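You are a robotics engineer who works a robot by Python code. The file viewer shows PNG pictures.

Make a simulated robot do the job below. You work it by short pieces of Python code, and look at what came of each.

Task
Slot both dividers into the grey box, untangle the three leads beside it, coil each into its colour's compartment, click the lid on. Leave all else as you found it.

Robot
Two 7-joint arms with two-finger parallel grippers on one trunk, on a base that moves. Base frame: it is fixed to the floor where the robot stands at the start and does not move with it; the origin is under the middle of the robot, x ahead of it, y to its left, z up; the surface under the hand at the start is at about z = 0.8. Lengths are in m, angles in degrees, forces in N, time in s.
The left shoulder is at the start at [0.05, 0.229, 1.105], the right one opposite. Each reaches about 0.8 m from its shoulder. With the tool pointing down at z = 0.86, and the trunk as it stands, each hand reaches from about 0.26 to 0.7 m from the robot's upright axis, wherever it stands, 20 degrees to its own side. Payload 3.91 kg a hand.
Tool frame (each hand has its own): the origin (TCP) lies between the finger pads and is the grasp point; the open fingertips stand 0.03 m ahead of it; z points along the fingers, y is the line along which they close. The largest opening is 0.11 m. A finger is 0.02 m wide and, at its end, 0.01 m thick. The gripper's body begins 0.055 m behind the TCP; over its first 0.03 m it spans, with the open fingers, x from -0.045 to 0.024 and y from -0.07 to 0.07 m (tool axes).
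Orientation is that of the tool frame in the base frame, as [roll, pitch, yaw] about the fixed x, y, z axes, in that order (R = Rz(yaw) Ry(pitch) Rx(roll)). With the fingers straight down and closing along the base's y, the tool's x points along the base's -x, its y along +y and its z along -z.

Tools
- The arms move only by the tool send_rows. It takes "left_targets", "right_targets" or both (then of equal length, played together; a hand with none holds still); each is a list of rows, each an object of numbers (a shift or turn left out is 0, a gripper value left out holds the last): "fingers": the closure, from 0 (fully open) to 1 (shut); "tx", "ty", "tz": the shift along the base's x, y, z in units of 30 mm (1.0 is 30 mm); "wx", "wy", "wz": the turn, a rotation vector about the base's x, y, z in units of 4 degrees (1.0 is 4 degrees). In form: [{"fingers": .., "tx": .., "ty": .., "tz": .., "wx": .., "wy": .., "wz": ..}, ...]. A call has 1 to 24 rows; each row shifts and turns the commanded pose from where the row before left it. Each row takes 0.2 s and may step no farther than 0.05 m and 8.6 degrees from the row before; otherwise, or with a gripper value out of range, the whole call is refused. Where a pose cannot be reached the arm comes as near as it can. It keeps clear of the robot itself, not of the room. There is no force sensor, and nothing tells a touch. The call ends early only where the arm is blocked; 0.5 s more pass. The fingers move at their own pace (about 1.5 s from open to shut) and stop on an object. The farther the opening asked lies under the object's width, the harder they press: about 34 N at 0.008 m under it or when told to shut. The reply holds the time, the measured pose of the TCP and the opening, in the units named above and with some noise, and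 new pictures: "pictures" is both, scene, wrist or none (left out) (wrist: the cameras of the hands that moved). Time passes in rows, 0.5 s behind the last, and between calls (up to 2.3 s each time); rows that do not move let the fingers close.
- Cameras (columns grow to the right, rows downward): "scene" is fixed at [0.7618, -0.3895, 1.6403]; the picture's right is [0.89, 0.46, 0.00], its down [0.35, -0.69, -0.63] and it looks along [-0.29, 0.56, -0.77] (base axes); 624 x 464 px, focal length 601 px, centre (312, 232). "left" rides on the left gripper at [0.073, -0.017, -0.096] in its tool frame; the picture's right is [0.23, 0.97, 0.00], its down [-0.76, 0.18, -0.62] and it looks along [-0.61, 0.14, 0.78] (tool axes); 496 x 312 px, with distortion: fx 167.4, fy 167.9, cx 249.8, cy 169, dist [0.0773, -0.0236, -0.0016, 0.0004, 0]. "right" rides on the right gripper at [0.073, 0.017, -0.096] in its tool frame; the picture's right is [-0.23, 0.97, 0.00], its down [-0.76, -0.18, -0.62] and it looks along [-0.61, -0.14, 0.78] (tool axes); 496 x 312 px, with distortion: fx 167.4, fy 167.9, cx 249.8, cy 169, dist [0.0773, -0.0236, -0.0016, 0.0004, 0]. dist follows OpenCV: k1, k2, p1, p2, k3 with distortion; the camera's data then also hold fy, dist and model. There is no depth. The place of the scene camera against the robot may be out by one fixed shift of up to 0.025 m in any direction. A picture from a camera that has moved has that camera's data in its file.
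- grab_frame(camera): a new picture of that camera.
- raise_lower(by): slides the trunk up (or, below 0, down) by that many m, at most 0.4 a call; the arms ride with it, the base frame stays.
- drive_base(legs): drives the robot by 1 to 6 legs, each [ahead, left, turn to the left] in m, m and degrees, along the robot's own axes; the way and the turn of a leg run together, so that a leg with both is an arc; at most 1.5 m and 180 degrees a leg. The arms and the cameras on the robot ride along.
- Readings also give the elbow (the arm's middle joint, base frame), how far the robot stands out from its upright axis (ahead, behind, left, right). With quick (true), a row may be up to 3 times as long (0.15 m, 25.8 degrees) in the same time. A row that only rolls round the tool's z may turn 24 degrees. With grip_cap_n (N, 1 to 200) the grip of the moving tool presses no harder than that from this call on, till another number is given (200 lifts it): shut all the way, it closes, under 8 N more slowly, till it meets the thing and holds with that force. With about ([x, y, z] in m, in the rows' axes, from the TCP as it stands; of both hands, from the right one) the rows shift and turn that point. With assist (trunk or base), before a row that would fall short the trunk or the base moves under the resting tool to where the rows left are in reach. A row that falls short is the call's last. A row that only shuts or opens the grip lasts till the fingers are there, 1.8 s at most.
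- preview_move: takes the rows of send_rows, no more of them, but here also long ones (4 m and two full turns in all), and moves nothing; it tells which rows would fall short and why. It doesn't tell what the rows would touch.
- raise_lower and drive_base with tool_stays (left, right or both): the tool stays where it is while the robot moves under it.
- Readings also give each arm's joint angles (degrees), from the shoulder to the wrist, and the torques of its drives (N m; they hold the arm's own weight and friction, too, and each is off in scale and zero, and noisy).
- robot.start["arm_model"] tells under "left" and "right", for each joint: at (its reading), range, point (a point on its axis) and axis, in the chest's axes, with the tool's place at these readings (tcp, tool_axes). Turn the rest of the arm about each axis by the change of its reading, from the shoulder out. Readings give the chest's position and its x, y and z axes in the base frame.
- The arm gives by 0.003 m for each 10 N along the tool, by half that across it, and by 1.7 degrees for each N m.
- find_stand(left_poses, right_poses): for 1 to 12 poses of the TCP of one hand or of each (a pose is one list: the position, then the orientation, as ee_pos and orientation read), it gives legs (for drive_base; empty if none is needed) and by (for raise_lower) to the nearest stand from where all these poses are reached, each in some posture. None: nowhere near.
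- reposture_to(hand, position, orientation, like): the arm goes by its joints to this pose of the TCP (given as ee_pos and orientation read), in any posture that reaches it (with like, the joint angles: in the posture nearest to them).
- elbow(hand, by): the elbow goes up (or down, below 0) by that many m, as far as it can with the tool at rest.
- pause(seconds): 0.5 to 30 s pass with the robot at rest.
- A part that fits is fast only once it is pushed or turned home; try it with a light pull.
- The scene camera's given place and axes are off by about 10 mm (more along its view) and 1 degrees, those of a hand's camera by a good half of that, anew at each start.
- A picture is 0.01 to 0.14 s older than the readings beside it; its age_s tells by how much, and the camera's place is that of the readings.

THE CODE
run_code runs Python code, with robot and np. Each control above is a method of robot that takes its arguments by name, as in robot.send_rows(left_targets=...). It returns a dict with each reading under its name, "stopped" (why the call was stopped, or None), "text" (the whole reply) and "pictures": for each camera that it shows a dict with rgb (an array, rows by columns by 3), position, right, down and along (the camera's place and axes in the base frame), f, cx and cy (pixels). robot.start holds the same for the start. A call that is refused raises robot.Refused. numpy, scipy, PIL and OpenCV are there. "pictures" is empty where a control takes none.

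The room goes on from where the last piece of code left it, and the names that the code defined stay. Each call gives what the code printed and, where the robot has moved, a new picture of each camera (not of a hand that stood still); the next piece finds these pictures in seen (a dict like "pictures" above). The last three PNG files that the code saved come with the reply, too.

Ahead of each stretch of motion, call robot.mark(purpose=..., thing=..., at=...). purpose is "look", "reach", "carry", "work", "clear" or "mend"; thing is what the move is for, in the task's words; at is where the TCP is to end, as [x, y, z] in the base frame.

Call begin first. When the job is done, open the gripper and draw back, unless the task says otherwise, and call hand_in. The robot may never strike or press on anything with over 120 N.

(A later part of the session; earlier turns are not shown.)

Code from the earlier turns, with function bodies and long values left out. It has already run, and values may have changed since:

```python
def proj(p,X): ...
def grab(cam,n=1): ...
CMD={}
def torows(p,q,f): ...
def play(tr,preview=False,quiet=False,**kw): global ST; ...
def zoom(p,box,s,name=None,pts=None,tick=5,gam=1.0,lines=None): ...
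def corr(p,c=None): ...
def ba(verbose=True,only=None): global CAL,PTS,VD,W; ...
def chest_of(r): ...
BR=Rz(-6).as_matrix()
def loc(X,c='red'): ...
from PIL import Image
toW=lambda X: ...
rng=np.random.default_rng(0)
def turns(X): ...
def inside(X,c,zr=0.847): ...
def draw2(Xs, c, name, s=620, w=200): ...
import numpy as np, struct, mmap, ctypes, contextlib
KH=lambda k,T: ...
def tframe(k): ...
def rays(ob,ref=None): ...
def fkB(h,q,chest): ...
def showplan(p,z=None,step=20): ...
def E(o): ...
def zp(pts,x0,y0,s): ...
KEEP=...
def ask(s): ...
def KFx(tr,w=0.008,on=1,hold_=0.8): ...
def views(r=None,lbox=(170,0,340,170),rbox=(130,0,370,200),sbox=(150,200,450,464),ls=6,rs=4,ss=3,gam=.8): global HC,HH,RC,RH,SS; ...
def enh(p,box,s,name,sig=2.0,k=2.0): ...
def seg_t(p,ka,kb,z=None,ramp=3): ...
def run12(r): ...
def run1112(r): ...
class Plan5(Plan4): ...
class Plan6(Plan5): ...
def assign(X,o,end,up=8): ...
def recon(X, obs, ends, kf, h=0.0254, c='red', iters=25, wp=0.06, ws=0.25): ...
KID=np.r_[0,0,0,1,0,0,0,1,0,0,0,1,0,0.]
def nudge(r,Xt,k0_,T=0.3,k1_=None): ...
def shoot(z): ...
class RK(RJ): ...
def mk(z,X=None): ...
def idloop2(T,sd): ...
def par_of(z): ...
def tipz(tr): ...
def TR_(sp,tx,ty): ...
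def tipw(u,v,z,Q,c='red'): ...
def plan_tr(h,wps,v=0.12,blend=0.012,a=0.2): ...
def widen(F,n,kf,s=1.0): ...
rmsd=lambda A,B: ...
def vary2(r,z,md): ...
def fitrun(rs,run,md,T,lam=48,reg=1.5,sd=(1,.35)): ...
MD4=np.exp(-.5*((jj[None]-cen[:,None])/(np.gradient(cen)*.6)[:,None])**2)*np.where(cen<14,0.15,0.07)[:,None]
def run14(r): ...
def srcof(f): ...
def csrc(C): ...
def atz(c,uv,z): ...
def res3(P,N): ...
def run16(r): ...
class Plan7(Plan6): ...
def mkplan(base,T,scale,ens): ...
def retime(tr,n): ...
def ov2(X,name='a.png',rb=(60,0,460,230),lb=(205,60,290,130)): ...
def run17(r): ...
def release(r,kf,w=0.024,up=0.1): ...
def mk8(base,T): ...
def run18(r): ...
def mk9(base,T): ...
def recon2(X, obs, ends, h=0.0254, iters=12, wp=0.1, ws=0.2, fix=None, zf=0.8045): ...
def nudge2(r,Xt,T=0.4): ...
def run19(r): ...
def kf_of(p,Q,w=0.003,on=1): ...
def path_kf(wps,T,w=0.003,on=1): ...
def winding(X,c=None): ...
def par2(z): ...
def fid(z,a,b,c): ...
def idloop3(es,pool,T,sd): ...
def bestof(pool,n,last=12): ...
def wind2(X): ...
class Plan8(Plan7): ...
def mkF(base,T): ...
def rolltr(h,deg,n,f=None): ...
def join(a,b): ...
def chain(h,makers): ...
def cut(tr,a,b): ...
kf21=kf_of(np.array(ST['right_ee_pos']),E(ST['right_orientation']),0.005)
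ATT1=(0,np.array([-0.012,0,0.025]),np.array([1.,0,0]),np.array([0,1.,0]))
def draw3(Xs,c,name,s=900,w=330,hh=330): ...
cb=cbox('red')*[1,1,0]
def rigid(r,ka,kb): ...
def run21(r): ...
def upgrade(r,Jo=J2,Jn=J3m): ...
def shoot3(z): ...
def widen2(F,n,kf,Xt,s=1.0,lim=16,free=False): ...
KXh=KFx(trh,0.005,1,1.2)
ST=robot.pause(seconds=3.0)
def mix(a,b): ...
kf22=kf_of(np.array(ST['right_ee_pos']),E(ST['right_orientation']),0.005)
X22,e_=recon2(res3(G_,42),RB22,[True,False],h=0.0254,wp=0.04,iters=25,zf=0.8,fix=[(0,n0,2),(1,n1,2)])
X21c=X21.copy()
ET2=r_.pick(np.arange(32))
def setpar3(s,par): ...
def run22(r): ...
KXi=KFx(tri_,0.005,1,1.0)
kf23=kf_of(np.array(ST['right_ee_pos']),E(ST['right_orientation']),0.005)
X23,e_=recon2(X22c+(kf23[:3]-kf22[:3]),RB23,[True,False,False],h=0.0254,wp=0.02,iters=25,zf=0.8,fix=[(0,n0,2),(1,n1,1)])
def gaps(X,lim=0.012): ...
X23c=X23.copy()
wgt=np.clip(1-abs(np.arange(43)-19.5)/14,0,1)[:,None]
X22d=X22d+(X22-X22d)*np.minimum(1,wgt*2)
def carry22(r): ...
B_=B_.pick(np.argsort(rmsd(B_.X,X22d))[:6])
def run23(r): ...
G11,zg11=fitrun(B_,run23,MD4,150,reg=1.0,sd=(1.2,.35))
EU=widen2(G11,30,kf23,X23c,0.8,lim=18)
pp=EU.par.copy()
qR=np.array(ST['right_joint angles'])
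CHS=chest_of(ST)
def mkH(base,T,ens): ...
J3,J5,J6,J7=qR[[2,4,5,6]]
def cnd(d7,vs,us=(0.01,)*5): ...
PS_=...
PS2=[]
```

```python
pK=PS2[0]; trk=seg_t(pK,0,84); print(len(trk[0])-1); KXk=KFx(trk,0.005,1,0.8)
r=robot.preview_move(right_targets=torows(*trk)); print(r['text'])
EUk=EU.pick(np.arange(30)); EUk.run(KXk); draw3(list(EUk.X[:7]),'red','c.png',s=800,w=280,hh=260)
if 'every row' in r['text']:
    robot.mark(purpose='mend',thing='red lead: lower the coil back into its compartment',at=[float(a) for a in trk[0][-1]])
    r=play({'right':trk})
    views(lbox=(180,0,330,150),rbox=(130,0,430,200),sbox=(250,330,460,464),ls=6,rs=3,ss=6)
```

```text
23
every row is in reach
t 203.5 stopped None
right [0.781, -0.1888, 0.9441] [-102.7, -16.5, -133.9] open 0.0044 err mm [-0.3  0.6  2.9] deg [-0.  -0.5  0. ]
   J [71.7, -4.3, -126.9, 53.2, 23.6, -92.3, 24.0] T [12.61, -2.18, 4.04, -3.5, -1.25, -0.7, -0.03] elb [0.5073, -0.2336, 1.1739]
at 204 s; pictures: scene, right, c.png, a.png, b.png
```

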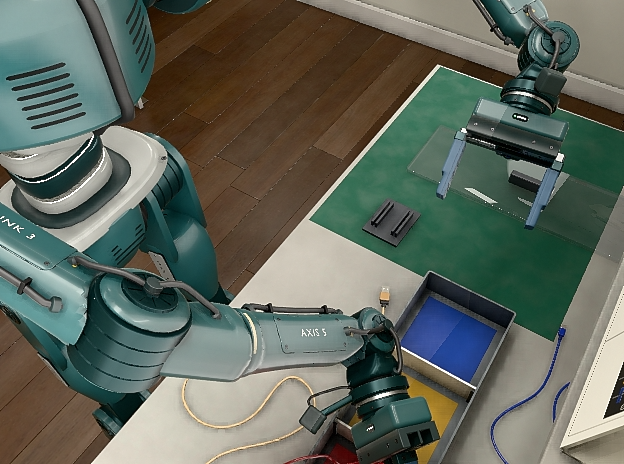

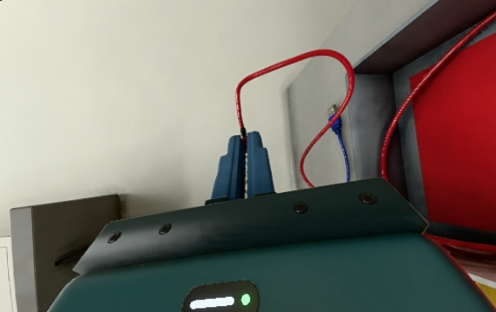

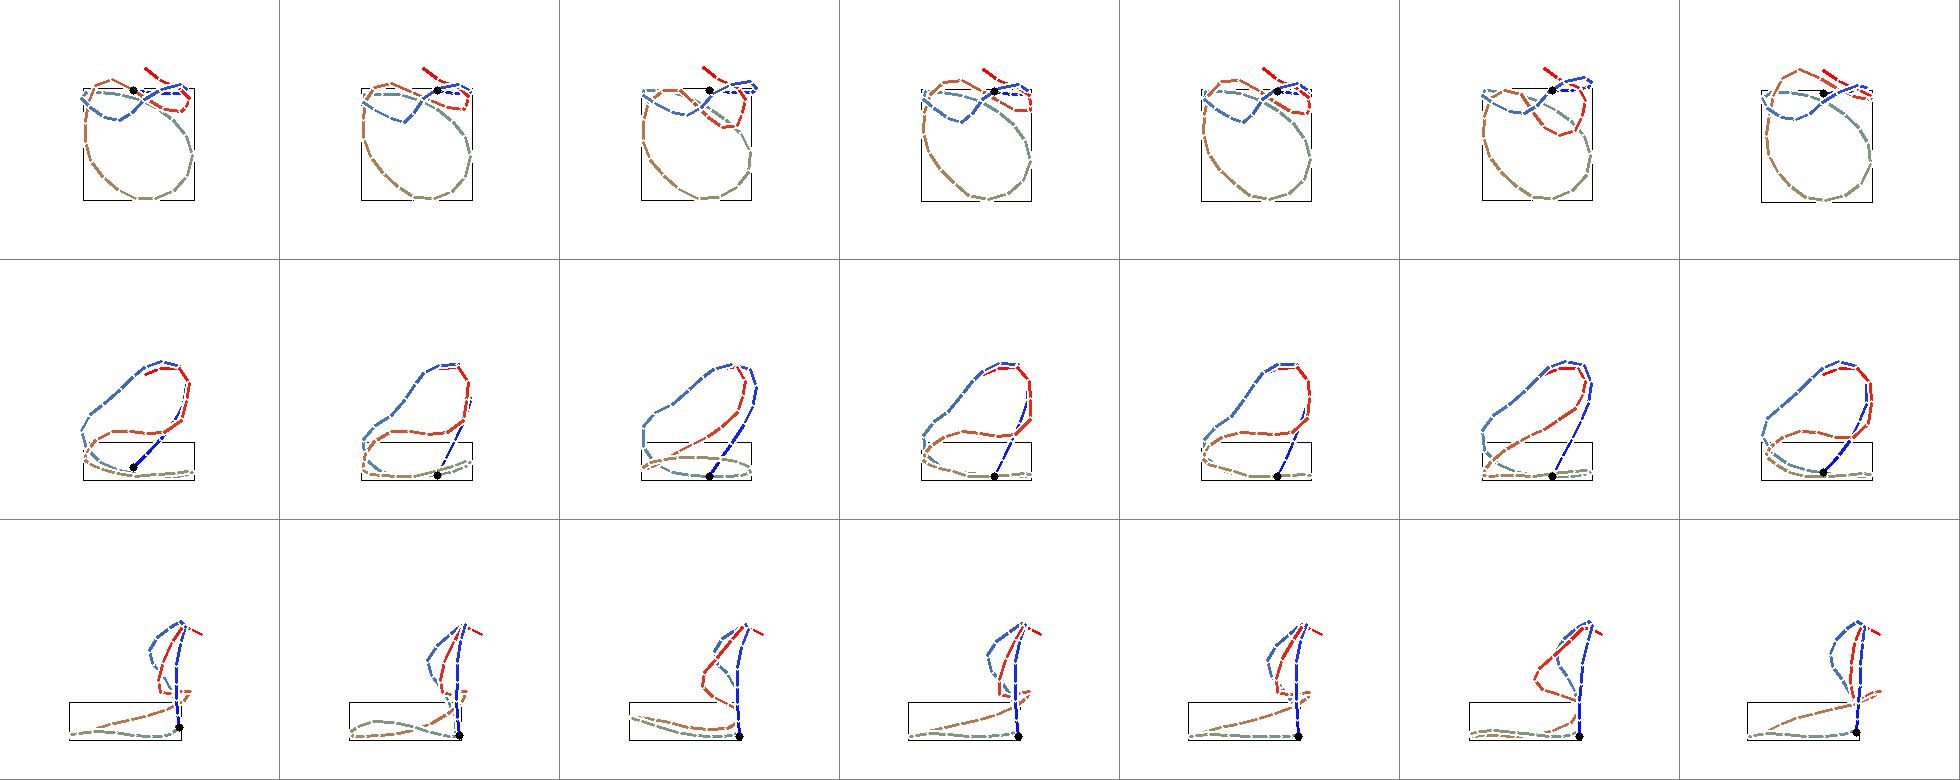

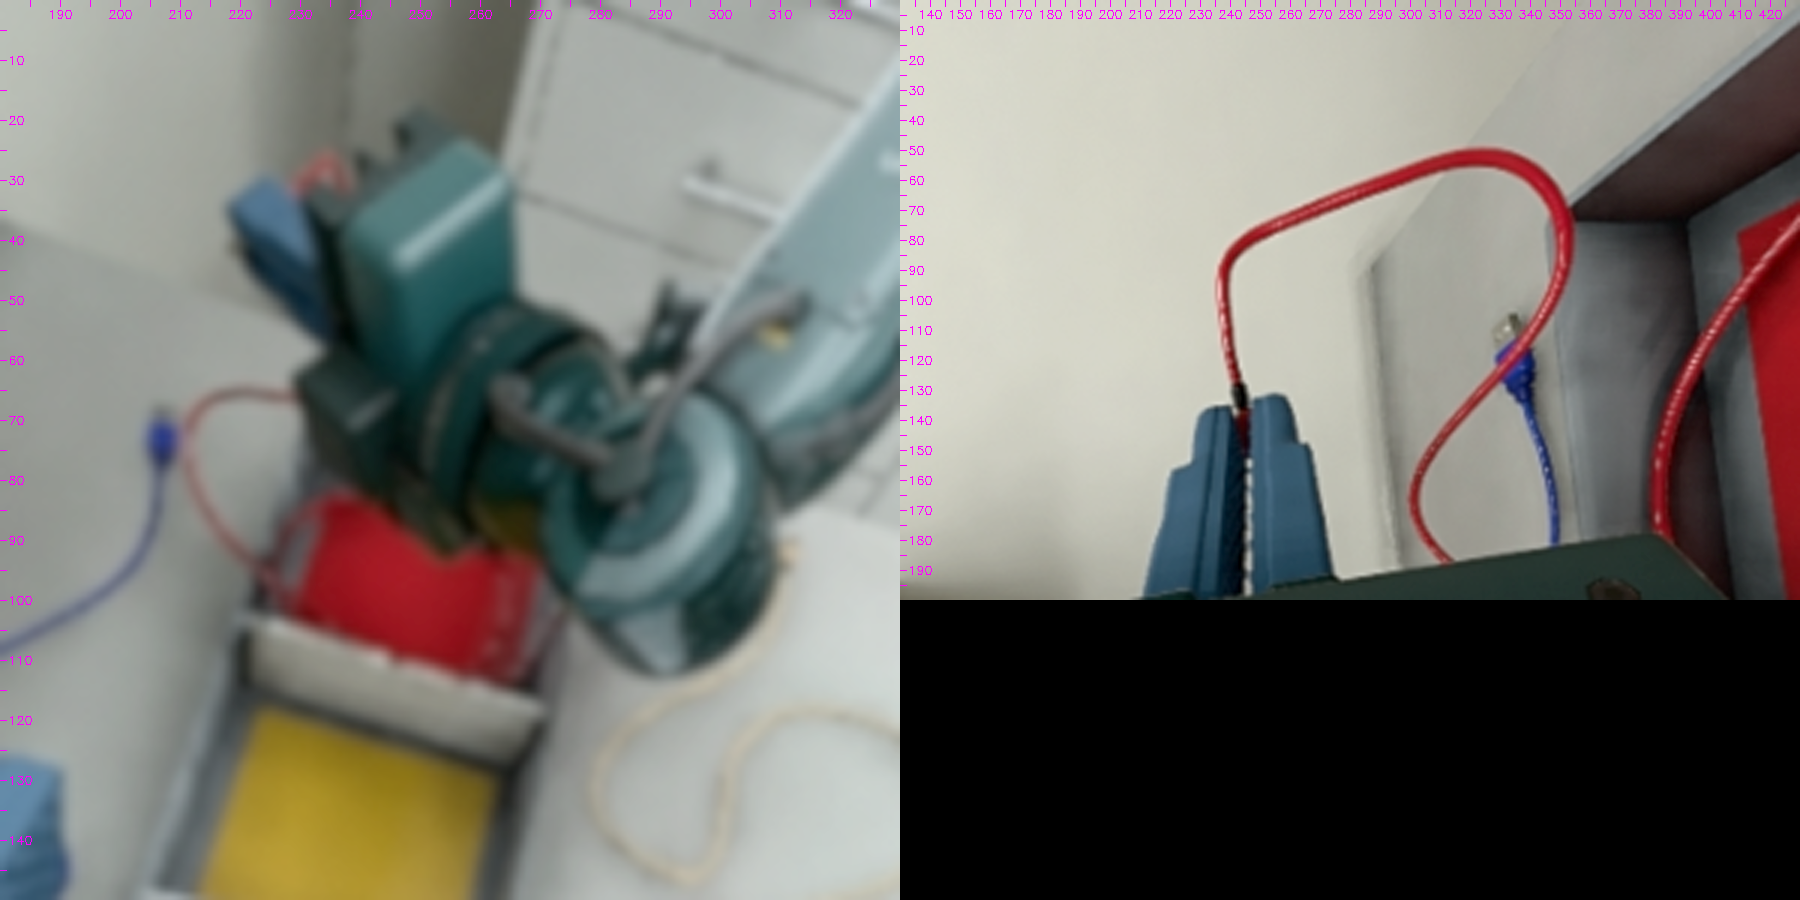

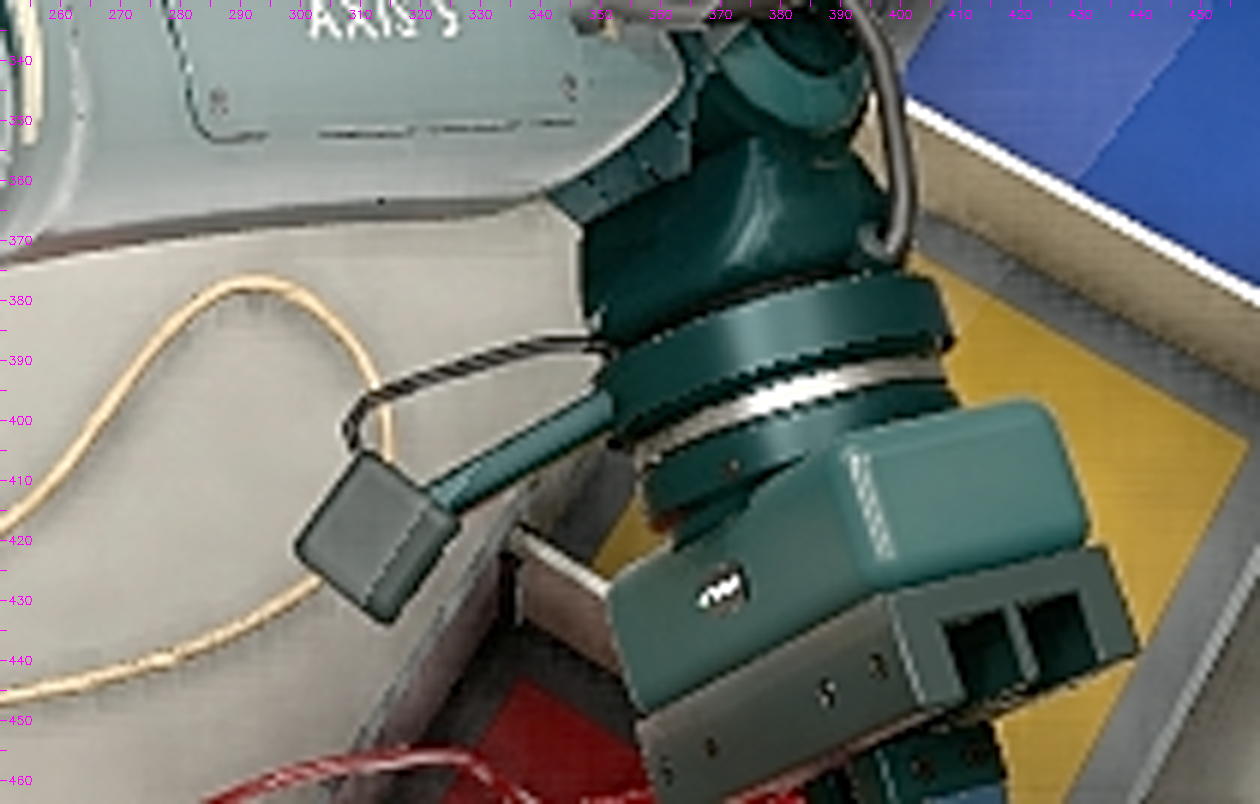

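```python
RH=grab('right',6); RC=corr(RH); HH=grab('left',8); HC=corr(HH); SS=grab('scene',4); R24,L24,S24=RH,HH,SS
zoom(RH,(200,0,496,312),4,'a.png',gam=.6)
Image.fromarray(enh(HH,(200,50,320,135),14,None,1.6,2.0)).save('b.png')
zoom(SS,(250,420,420,464),10,'c.png',gam=.7)
print(loc(RC['position']),(RC['along']@BR).round(2))
```

```text
[[-0.05   0.008  0.969]] [ 0.98 -0.04 -0.21]
at 204 s; pictures: a.png, b.png, c.png
```

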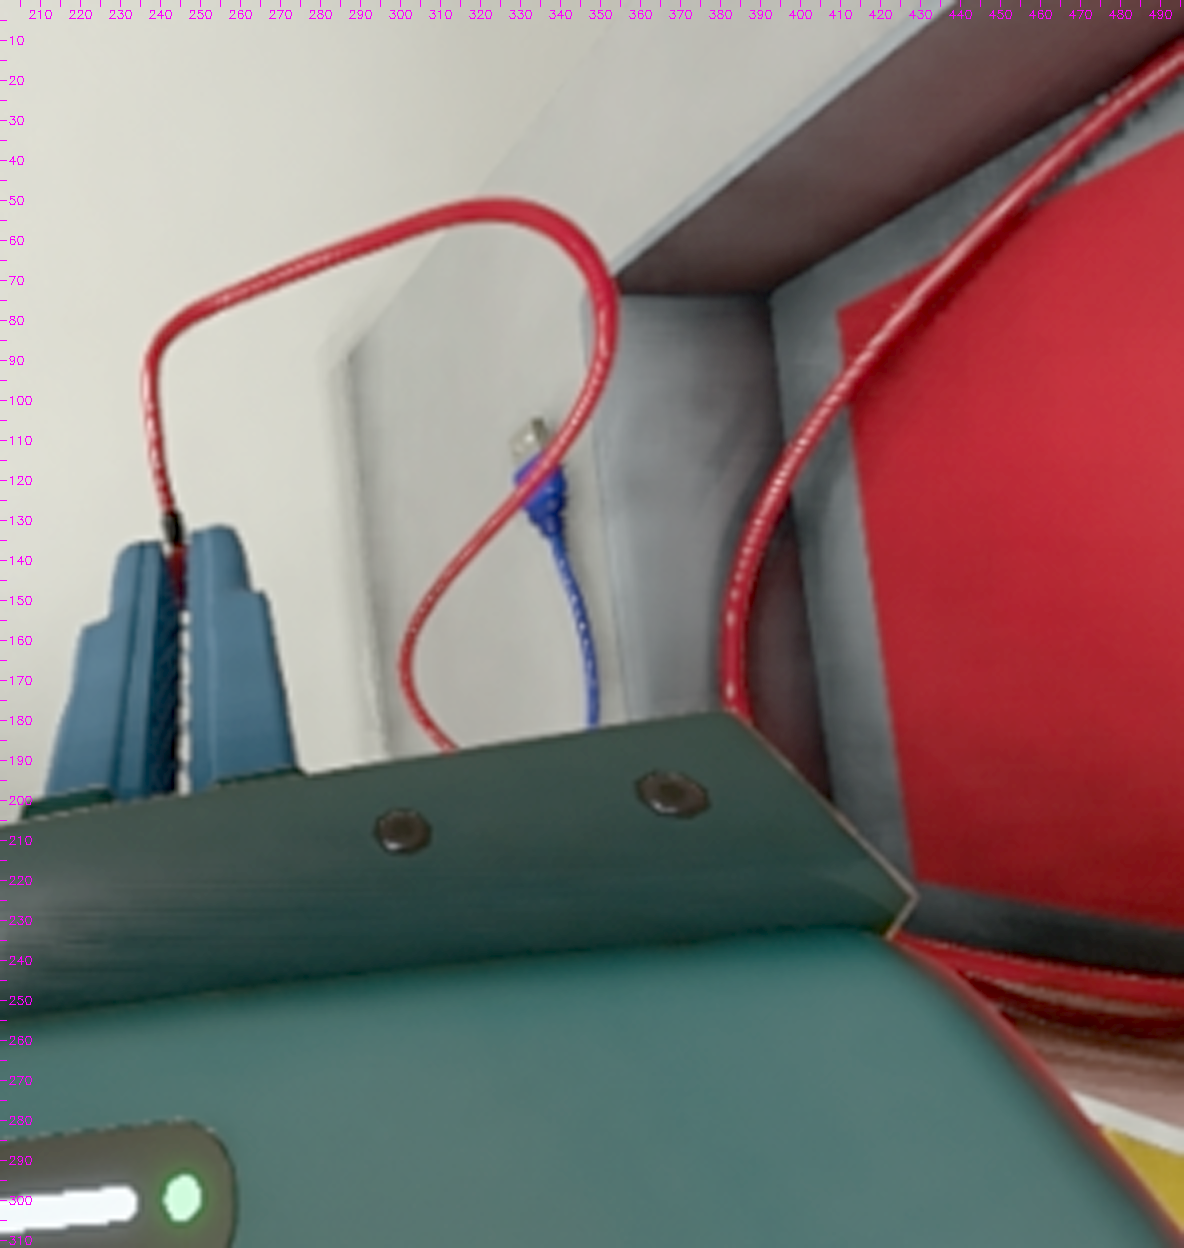

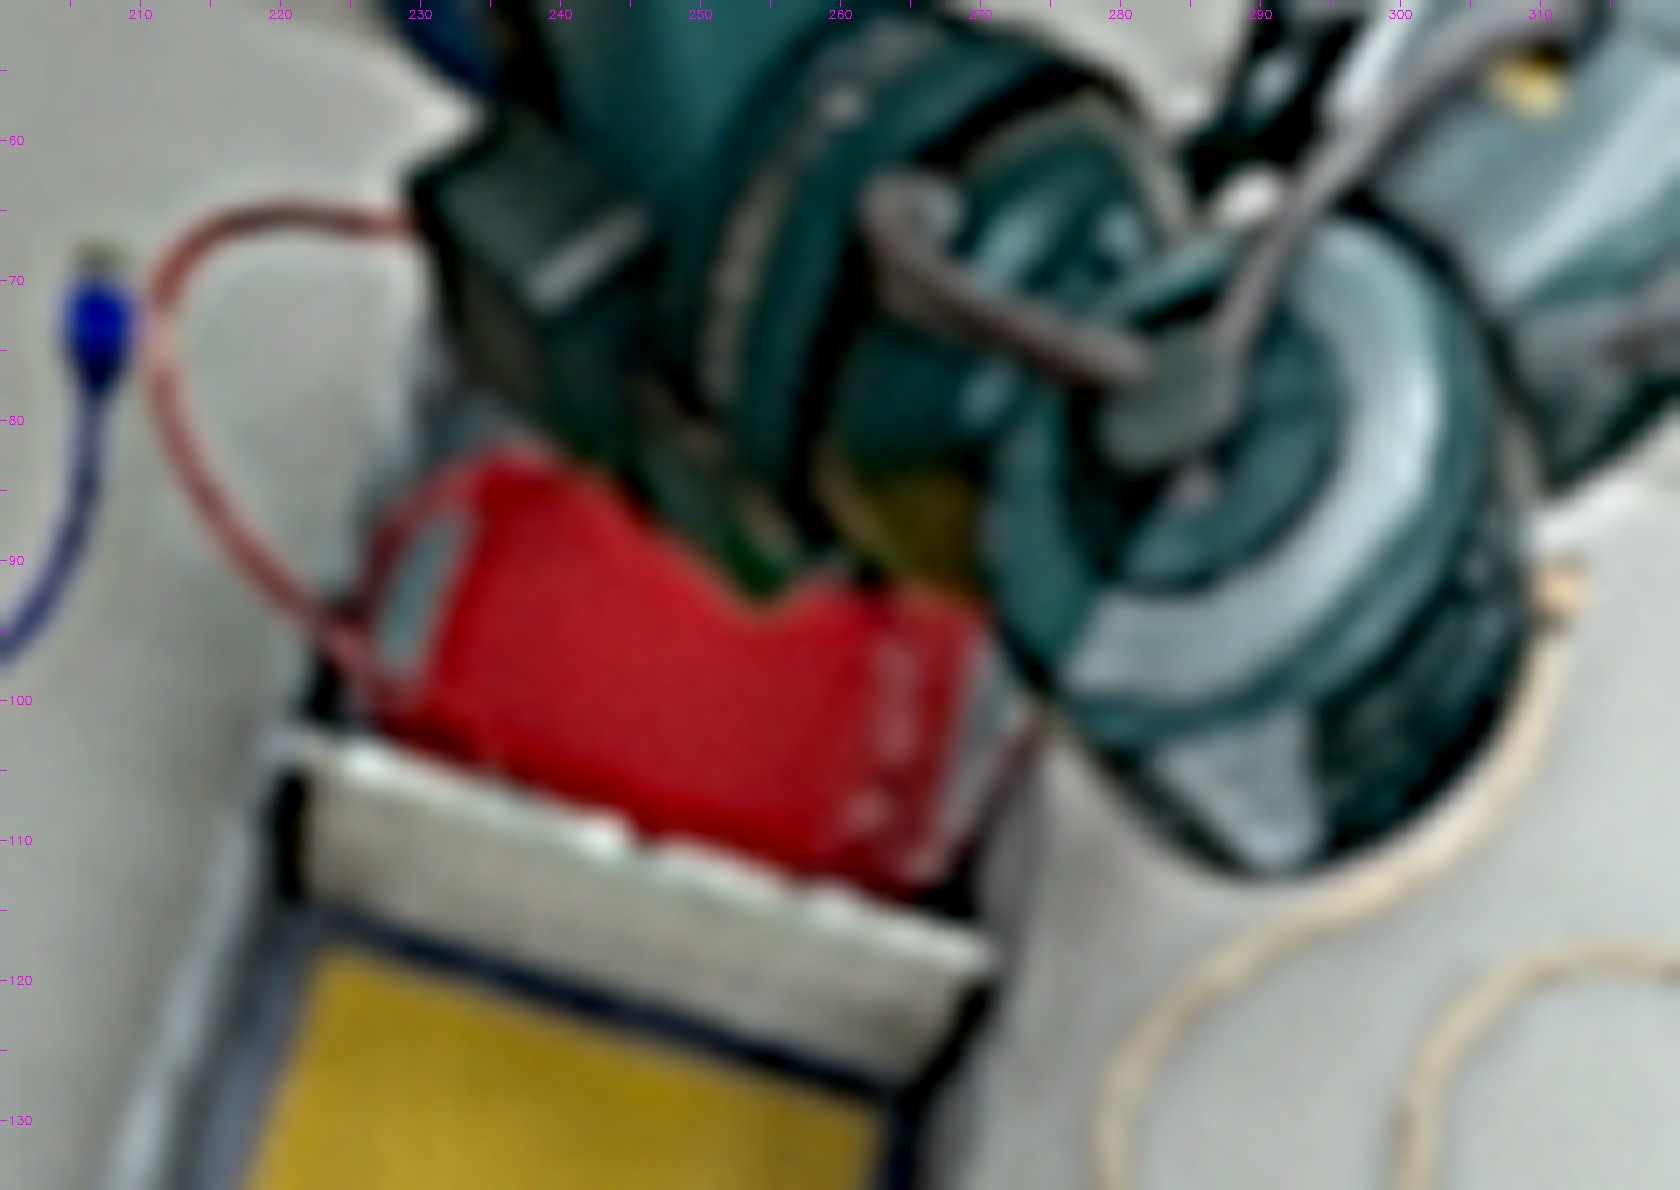

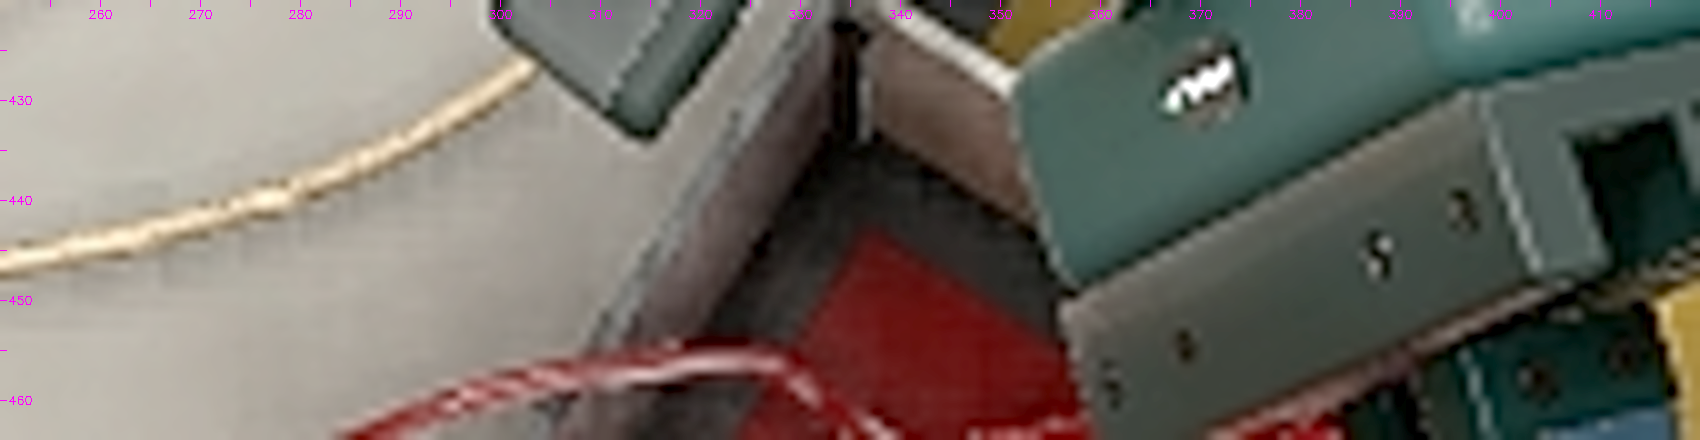

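```python
ptsR=zp([(172,525),(152,430),(153,360),(200,310),(330,260),(460,213),(530,210),(590,260),(607,330),(575,420),(500,515),(430,600),(405,670),(430,725),(455,750),(1040,972),(1180,990),(1180,60),(1060,160),(930,280),(820,420),(750,560),(730,670),(738,715)],200,0,4)
ptsL=zp([(410,220),(290,215),(200,240),(160,320),(170,420),(230,545),(340,640),(400,710),(850,810),(900,720),(900,630),(540,455),(440,490),(380,560),(370,640),(930,865),(1030,735)],200,50,14)
ptsS=zp([(890,435),(780,365),(700,355),(560,378),(430,405),(340,440)],250,420,10)
RB24=rays([(RC,ptsR),(HC,ptsL),(W['S'],ptsS)])
kf24=kf_of(np.array(ST['right_ee_pos']),E(ST['right_orientation']),0.005); P_,R_=tframe(kf24); n0=P_+R_@ATT1[1]; n1=n0+R_[:,0]*0.0254; print(n0-cb,n1-cb)
G_=np.array([n0-cb,n1-cb,[.07,-.055,.935],[.05,-.06,.90],[.04,-.045,.875],[.06,-.015,.87],[.09,.01,.875],[.10,.04,.868],[.075,.058,.852],[.04,.06,.835],[0,.055,.82],[-.035,.035,.808],[-.045,0,.805],[-.04,-.035,.805],[-.005,-.058,.805],[.035,-.04,.812],[.058,-.005,.825],[.058,.035,.83],[.025,.06,.82],[-.02,.06,.82],[-.055,.04,.835],[-.072,.015,.85],[-.095,-.015,.855],[-.105,-.05,.845],[-.10,-.09,.82],[-.10,-.14,.802]])+cb
print(np.linalg.norm(np.diff(G_,axis=0),axis=1).sum())
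X24,e_=recon2(res3(G_,42),RB24,[False,False,False],h=0.0254,wp=0.03,iters=25,zf=0.8,fix=[(0,n0,2),(1,n1,1)]); print(e_); print(np.round(X24-cb,3).tolist()); print(gaps(X24))
ims=[zoom(RH,(200,0,496,312),2,lines=[proj(RC,toW(X24))]),zoom(HH,(200,50,320,135),7,lines=[proj(HC,toW(X24))]),zoom(SS,(250,400,420,464),3,lines=[proj(W['S'],toW(X24))])]
H_=max(t.shape[0] for t in ims); Image.fromarray(np.hstack([np.pad(t,((0,H_-t.shape[0]),(0,0),(0,0))) for t in ims])).save('a.png')
draw3([X24],'red','b.png',s=1000,w=400,hh=330)
```

```text
[ 0.0949 -0.0078  0.9354] [ 0.0799 -0.0271  0.9426]
0.9775220010144782
[1.2 2.  1.2]
[[0.095, -0.008, 0.935], [0.079, -0.027, 0.943], [0.068, -0.05, 0.947], [0.058, -0.063, 0.929], [0.044, -0.064, 0.908], [0.035, -0.053, 0.886], [0.051, -0.04, 0.872], [0.075, -0.03, 0.87], [0.092, -0.014, 0.879], [0.103, 0.009, 0.882], [0.101, 0.032, 0.87], [0.087, 0.052, 0.866], [0.064, 0.063, 0.861], [0.045, 0.062, 0.845], [0.027, 0.059, 0.827], [0.005, 0.06, 0.816], [-0.02, 0.055, 0.81], [-0.038, 0.037, 0.807], [-0.042, 0.013, 0.804], [-0.044, -0.013, 0.804], [-0.041, -0.038, 0.806], [-0.026, -0.058, 0.809], [-0.002, -0.065, 0.814], [0.021, -0.058, 0.819], [0.041, -0.043, 0.825], [0.055, -0.022, 0.83], [0.064, 0.001, 0.833], [0.065, 0.027, 0.832], [0.055, 0.049, 0.826], [0.035, 0.063, 0.818], [0.011, 0.068, 0.812], [-0.014, 0.064, 0.809], [-0.036, 0.052, 0.813], [-0.052, 0.035, 0.824], [-0.063, 0.019, 0.839], [-0.076, 0.001, 0.853], [-0.09, -0.019, 0.86], [-0.102, -0.041, 0.859], [-0.109, -0.063, 0.85], [-0.112, -0.085, 0.837], [-0.109, -0.106, 0.822], [-0.101, -0.126, 0.81], [-0.09, -0.147, 0.8]]
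[(np.float64(16.0), np.float64(31.4), [-3.1, 4.8, 1.2])]
at 204 s; pictures: a.png, b.png
```

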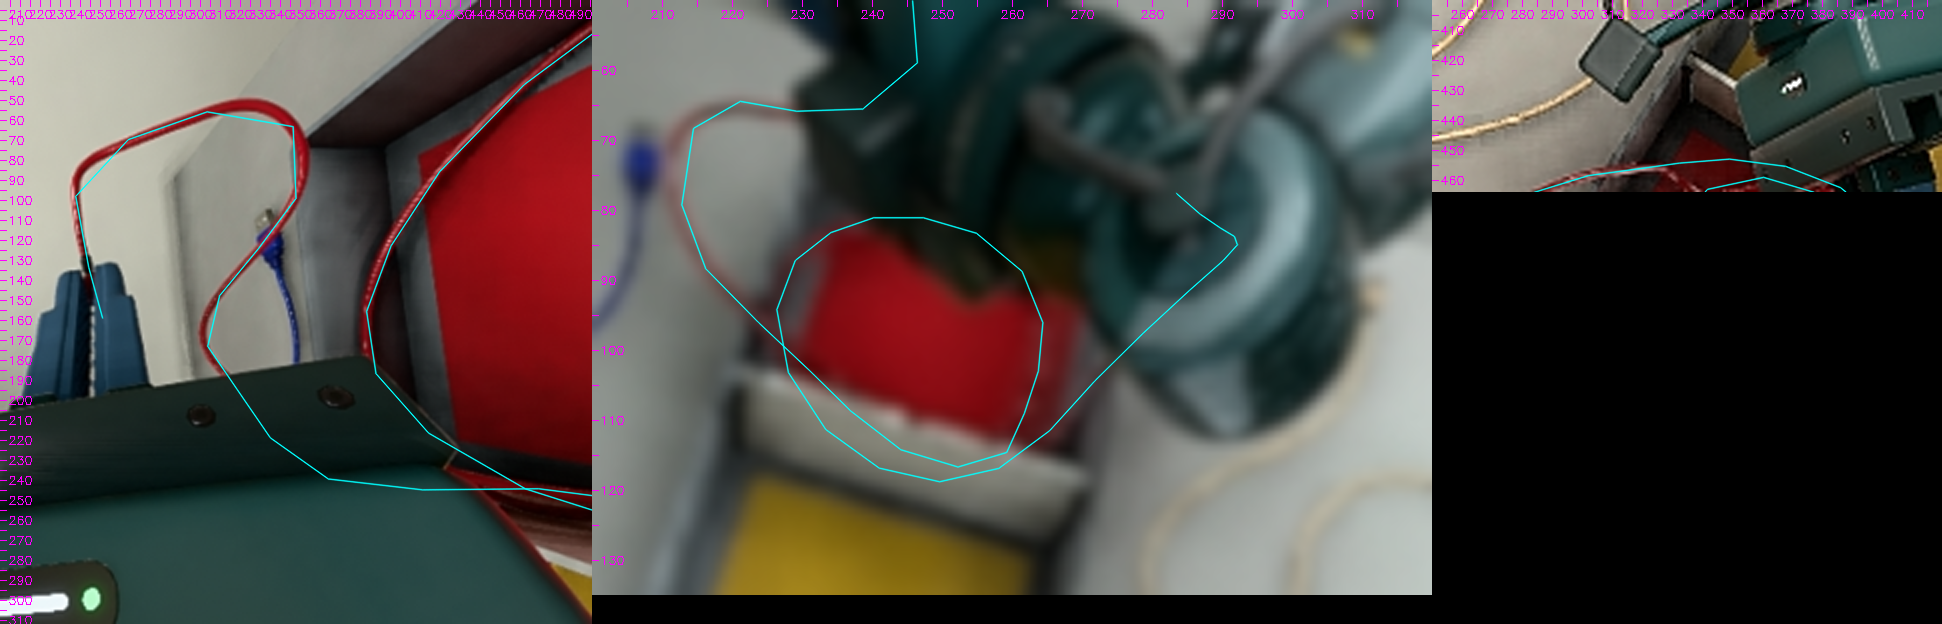

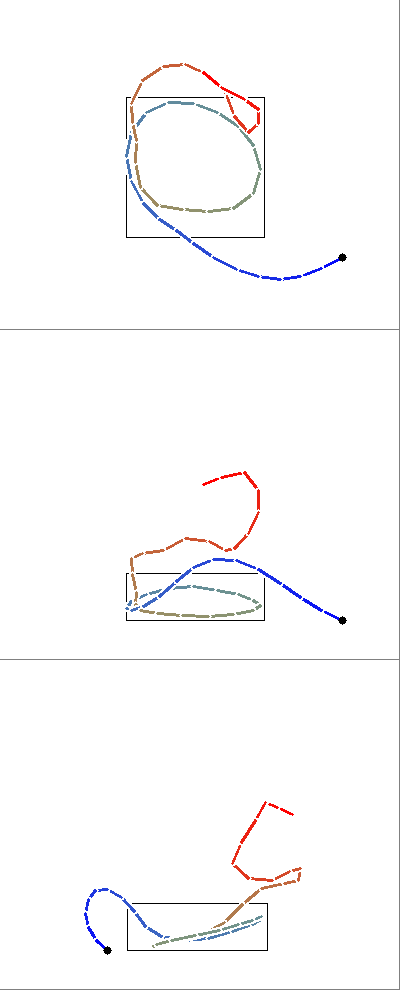

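```python
X24c=X24.copy(); X24c[29:33,1]=np.minimum(X24c[29:33,1],cb[1]+0.066); X24c[15:18,2]+=[.004,.004,.003]; X24c[30:33,2]-=[.004,.003,.003]; X24c[34,2]+=0.002
B_=EUk.pick(np.arange(30)); nudge(B_,X24c,kf24*np.r_[np.ones(13),0],.8); r_=B_.pick(np.arange(30)); r_.run(KH(kf24,1.2)); e_=rmsd(r_.X[:,:34],X24c[:34]); print(e_.round())
def run24(r):
    nudge(r,X24c,kf24,.1); r.run(KH(kf24,1.2)); return np.c_[rmsd(r.X[:,:34],X24c[:34]),rmsd(r.X[:,34:],X24c[34:])],np.array([1,.2])
G12,zg12=fitrun(B_.pick(np.argsort(e_)[[0,2,4,7,10,14]]),run24,MD4,40,reg=1.5,sd=(1,.35))
EV_=widen2(G12,24,kf24,X24c,0.8,lim=20)
qR=np.array(ST['right_joint angles']); CHS=chest_of(ST); print(qR)
class Plan9(Plan8):
    # only the nodes up to jend count
    jend=33
    def leadcost(s,S,r): return Plan8.leadcost(s,S[...,:s.jend+1,:],r)
def mkH(base,T,ens):
    p=Plan9(ens,'red','right',qR,np.array(base,float),T,np.array([.03,.03,.02,8,16,10,22]),True); p.sched=[(7,0)]; p.wi=0.3; p.keep=KEEP; p.other=None; p.wn=0.2; p.tmin=1.85; p.wtt=1.; p.wmin=1.9; p.ww=1.; p.mask=np.ones(34); p.zend=0.89; p.wtab=0.1
    x,R_,_,_=fkB('right',qR[None],CHS); p.dP=CMD['right'][0]-x[0]; return p
cand=[[[0.05,-0.07,0.95,-122,50,-78,50],[-0.02,-0.10,0.94,-118,80,-62,85],[-0.06,-0.05,0.91,-118,100,-55,120],[-0.03,0.0,0.86,-118,100,-55,155]],
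      [[0.03,-0.04,0.94,-122,50,-78,30],[-0.03,-0.04,0.92,-122,80,-62,35],[-0.04,0.0,0.89,-122,95,-55,40],[-0.02,0.03,0.85,-122,100,-55,50]],
      [[0.05,-0.10,0.98,-122,50,-78,40],[0.0,-0.16,0.96,-118,80,-62,60],[-0.05,-0.06,0.92,-118,100,-55,80],[-0.04,0.02,0.87,-118,100,-55,100]]]
PS_=[mkH(b_,6.0,EV_) for b_ in cand]
for p in PS_:
    p.opt(150,lam=64,sub=2,sd=(1.1,.35)); showplan(p); X=p.S[-1,0][:,:34]; print((~inside(X,'red')).sum(1),turns(X).round(1),winding(X).round(1))
draw2(np.array([p.S[-1,0][:9] for p in PS_]),'red','a.png',s=800,w=220)
```

```text
[10. 10. 12. 12. 11. 14. 12. 11.  9. 13. 13. 13. 11. 10. 13. 11.  9. 12. 11. 10. 10. 12. 11. 12. 10. 10. 11. 12. 10. 13.]
iterations 61
6.8 [6. 4.] [0.285 0.022 0.559 0.008 0.419 1.737 1.113] -0.6
7.0 [7. 5.] [0.395 0.012 0.757 0.017 0.297 1.189 0.828] -0.5
7.1 [7. 4.] [0.428 0.023 1.098 0.017 0.163 0.817 0.613] -0.5
6.6 [5. 5.] [0.347 0.012 0.991 0.02  0.264 1.173 1.577] -0.2
6.9 [6. 3.] [0.824 0.016 1.527 0.003 0.145 0.971 1.194] -1.6
8.4 [8. 6.] [0.295 0.025 0.593 0.005 0.324 1.112 1.167] -1.4
kept 24 [ 7.  7. 13.  7. 10. 10. 10.  7. 10.  9.  9.  9. 10.  7.  9.  7. 12. 13.  7.  7.  9.  6.  7.  9.]
[  71.7   -4.3 -126.9   53.2   23.6  -92.3   24. ]
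it 84 med 1.41 | mean: 0.94 arm 0.19 [10  8 17 14 11  8  9  8  9  8  8  9  8  8  8 12] [2.3 2.3 2.3 2.3 1.3 2.3 2.3 2.3 2.4 2.3]
0 [ 0.07  -0.001  0.941] [ 59.  58. -52.] [  72.   -4. -127.   53.   24.  -92.   24.]
20 [ 0.042 -0.061  0.937] [ 51.  54. -43.] [  78.   11. -127.   76.   25.  -90.   39.]
40 [-0.009 -0.085  0.922] [ 33.  37. -33.] [  84.   21. -127.   91.   39.  -82.   55.]
60 [-0.008 -0.03   0.889] [ 11.  20. -23.] [  84.   14. -125.   79.   62.  -69.   64.]
80 [ 0.02  -0.01   0.865] [-12.  19. -19.] [  80.    9. -124.   66.   65.  -63.   81.]
100 [0.018 0.005 0.851] [-33.  15. -15.] [  77.    8. -122.   61.   71.  -61.   95.]
120 [0.001 0.031 0.851] [-46.   8.  -8.] [  77.    8. -119.   60.   80.  -60.  102.]
clear 0.009 at 120 lim [0. 0. 0. 0. 0. 0. 0.]
[2 0 9 6 3 0 0 0 0 0 0 0 0 0 0 5 2 0 2 0 0 4 3 0] [2.2 2.2 2.1 2.2 1.1 2.2 2.2 2.2 2.2 2.1 1.  2.3 2.2 2.2 2.1 2.  1.  2.2 2.1 2.2 2.2 2.2 1.1 2.2] [2.4 2.3 2.3 2.3 1.6 2.4 2.3 2.3 2.4 2.3 1.6 2.4 2.3 2.4 2.3 2.2 1.6 2.3 2.3 2.4 2.4 2.3 1.5 2.3]
it 78 med 1.60 | mean: 1.30 arm 0.21 [13  7 12  8 10 12  8  9 12  8 10 12 13  8 12  8] [2.3 2.3 1.3 2.2 1.3 2.3 2.3 2.3 2.3 2.3]
0 [ 0.07  -0.001  0.941] [ 59.  58. -52.] [  72.   -4. -127.   53.   24.  -92.   24.]
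20 [ 0.056 -0.039  0.929] [ 60.  44. -37.] [  78.   10. -121.   72.   33.  -83.   21.]
40 [ 0.016 -0.087  0.938] [ 53.  30. -16.] [  83.   32. -115.   92.   45.  -68.   21.]
60 [-0.007 -0.126  0.921] [32. 22. -6.] [  84.   42. -115.   93.   57.  -55.   30.]
80 [ 0.018 -0.05   0.908] [11. 15.  0.] [  86.   27. -120.   79.   76.  -49.   45.]
100 [0.012 0.02  0.884] [-11.   6.  11.] [  84.   17. -123.   67.  102.  -43.   52.]
120 [0.002 0.031 0.861] [-29.   2.  21.] [  80.   17. -125.   62.  121.  -38.   52.]
clear 0.005 at 120 lim [0. 0. 0. 0. 0. 0. 0.]
[5 0 4 0 2 4 0 0 4 0 2 4 5 0 4 0 0 4 1 0 3 0 0 2] [2.1 2.1 1.  2.1 1.  2.2 2.2 2.2 2.1 2.1 1.1 2.1 2.1 2.1 2.1 2.1 1.  2.1 1.1 2.2 1.1 2.1 1.2 2.1] [2.3 2.3 2.2 2.3 1.6 2.3 2.3 2.3 2.4 2.3 2.2 2.2 2.2 2.3 2.4 2.3 1.7 2.2 2.5 2.3 1.4 2.3 2.  2.1]
it 79 med 1.50 | mean: 1.22 arm 0.24 [12  8  8  8 12  8 13  8 10  8  8 11 10  8 10  8] [2.3 2.3 1.3 1.2 1.2 2.3 2.2 2.3 2.3 2.3]
0 [ 0.07  -0.001  0.941] [ 59.  58. -52.] [  72.   -4. -127.   53.   24.  -92.   24.]
20 [0.057 0.029 0.98 ] [ 52.  51. -34.] [  81.    4. -118.   74.   31.  -88.   31.]
40 [ 0.019 -0.012  1.006] [ 48.  41. -11.] [  88.   27. -112.   99.   39.  -73.   35.]
60 [-0.027 -0.113  0.956] [38. 30. -2.] [  84.   49. -113.  107.   44.  -57.   34.]
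80 [ 0.014 -0.078  0.929] [15. 26. -5.] [  80.   36. -108.   90.   52.  -59.   50.]
100 [0.022 0.003 0.889] [-11.  18.  -1.] [  76.   21. -108.   75.   63.  -57.   72.]
120 [0.011 0.031 0.853] [-27.  15.   5.] [  74.   17. -111.   68.   71.  -49.   85.]
clear 0.006 at 120 lim [0. 0. 0. 0. 0. 0. 0.]
[4 0 0 0 4 0 5 0 1 0 0 3 2 0 1 0 0 1 0 0 4 0 3 5] [2.2 2.2 1.1 1.1 1.  2.2 2.1 2.1 2.1 2.1 1.1 2.2 2.2 2.2 2.1 1.1 1.  2.2 2.1 2.2 2.1 1.1 1.1 2.2] [2.3 2.3 1.4 2.4 1.5 2.4 2.2 2.3 2.4 2.3 1.4 2.3 2.3 2.3 2.3 2.4 1.6 2.3 2.3 2.3 2.4 2.4 1.5 1.3]
at 204 s; pictures: a.png
```

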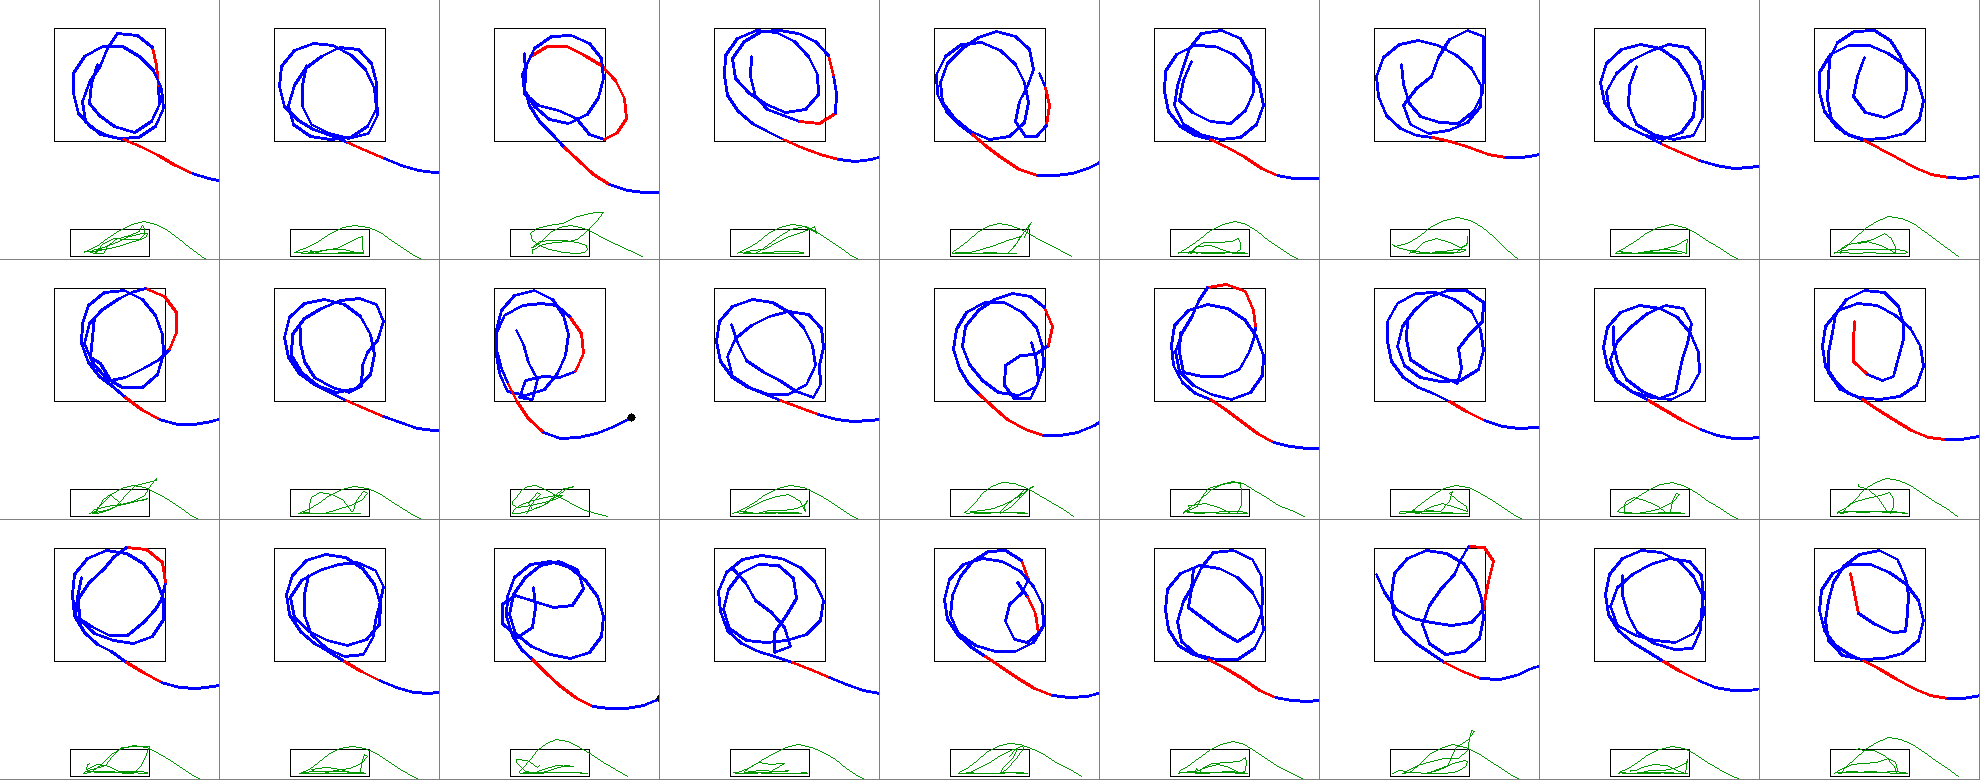

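```python
pL_=PS_[0]; trl=seg_t(pL_,0,52); print(len(trl[0])-1,tipz(trl)[::2].round(3).tolist()); KXl=KFx(trl,0.005,1,0.8)
r=robot.preview_move(right_targets=torows(*trl)); print(r['text'])
EVl=EV_.pick(np.arange(24)); EVl.run(KXl); draw3(list(EVl.X[:7]),'red','c.png',s=800,w=280,hh=260)
if 'every row' in r['text']:
    robot.mark(purpose='mend',thing='red lead: lay its end round in the compartment',at=[float(a) for a in trl[0][-1]])
    r=play({'right':trl})
    views(lbox=(190,20,340,140),rbox=(100,0,460,220),sbox=(250,400,460,464),ls=6,rs=3,ss=6)
```

```text
15 [[0.093, -0.014, 0.919], [0.091, -0.025, 0.917], [0.078, -0.052, 0.913], [0.055, -0.078, 0.911], [0.018, -0.106, 0.906], [-0.002, -0.102, 0.894], [-0.013, -0.083, 0.879], [-0.015, -0.065, 0.868]]
every row is in reach
t 206.9 stopped None
right [0.6909, -0.2344, 0.9023] [-144.9, 10.2, -156.9] open 0.0044 err mm [-1.  -0.4  1.2] deg [ 0.3 -0.4 -0.3]
   J [70.9, 23.5, -105.4, 85.5, 40.2, -84.7, 50.6] T [12.17, -0.04, 7.33, -0.12, -0.7, -0.08, 0.09] elb [0.4786, -0.378, 1.1826]
at 207 s; pictures: scene, right, c.png, a.png, b.png
```

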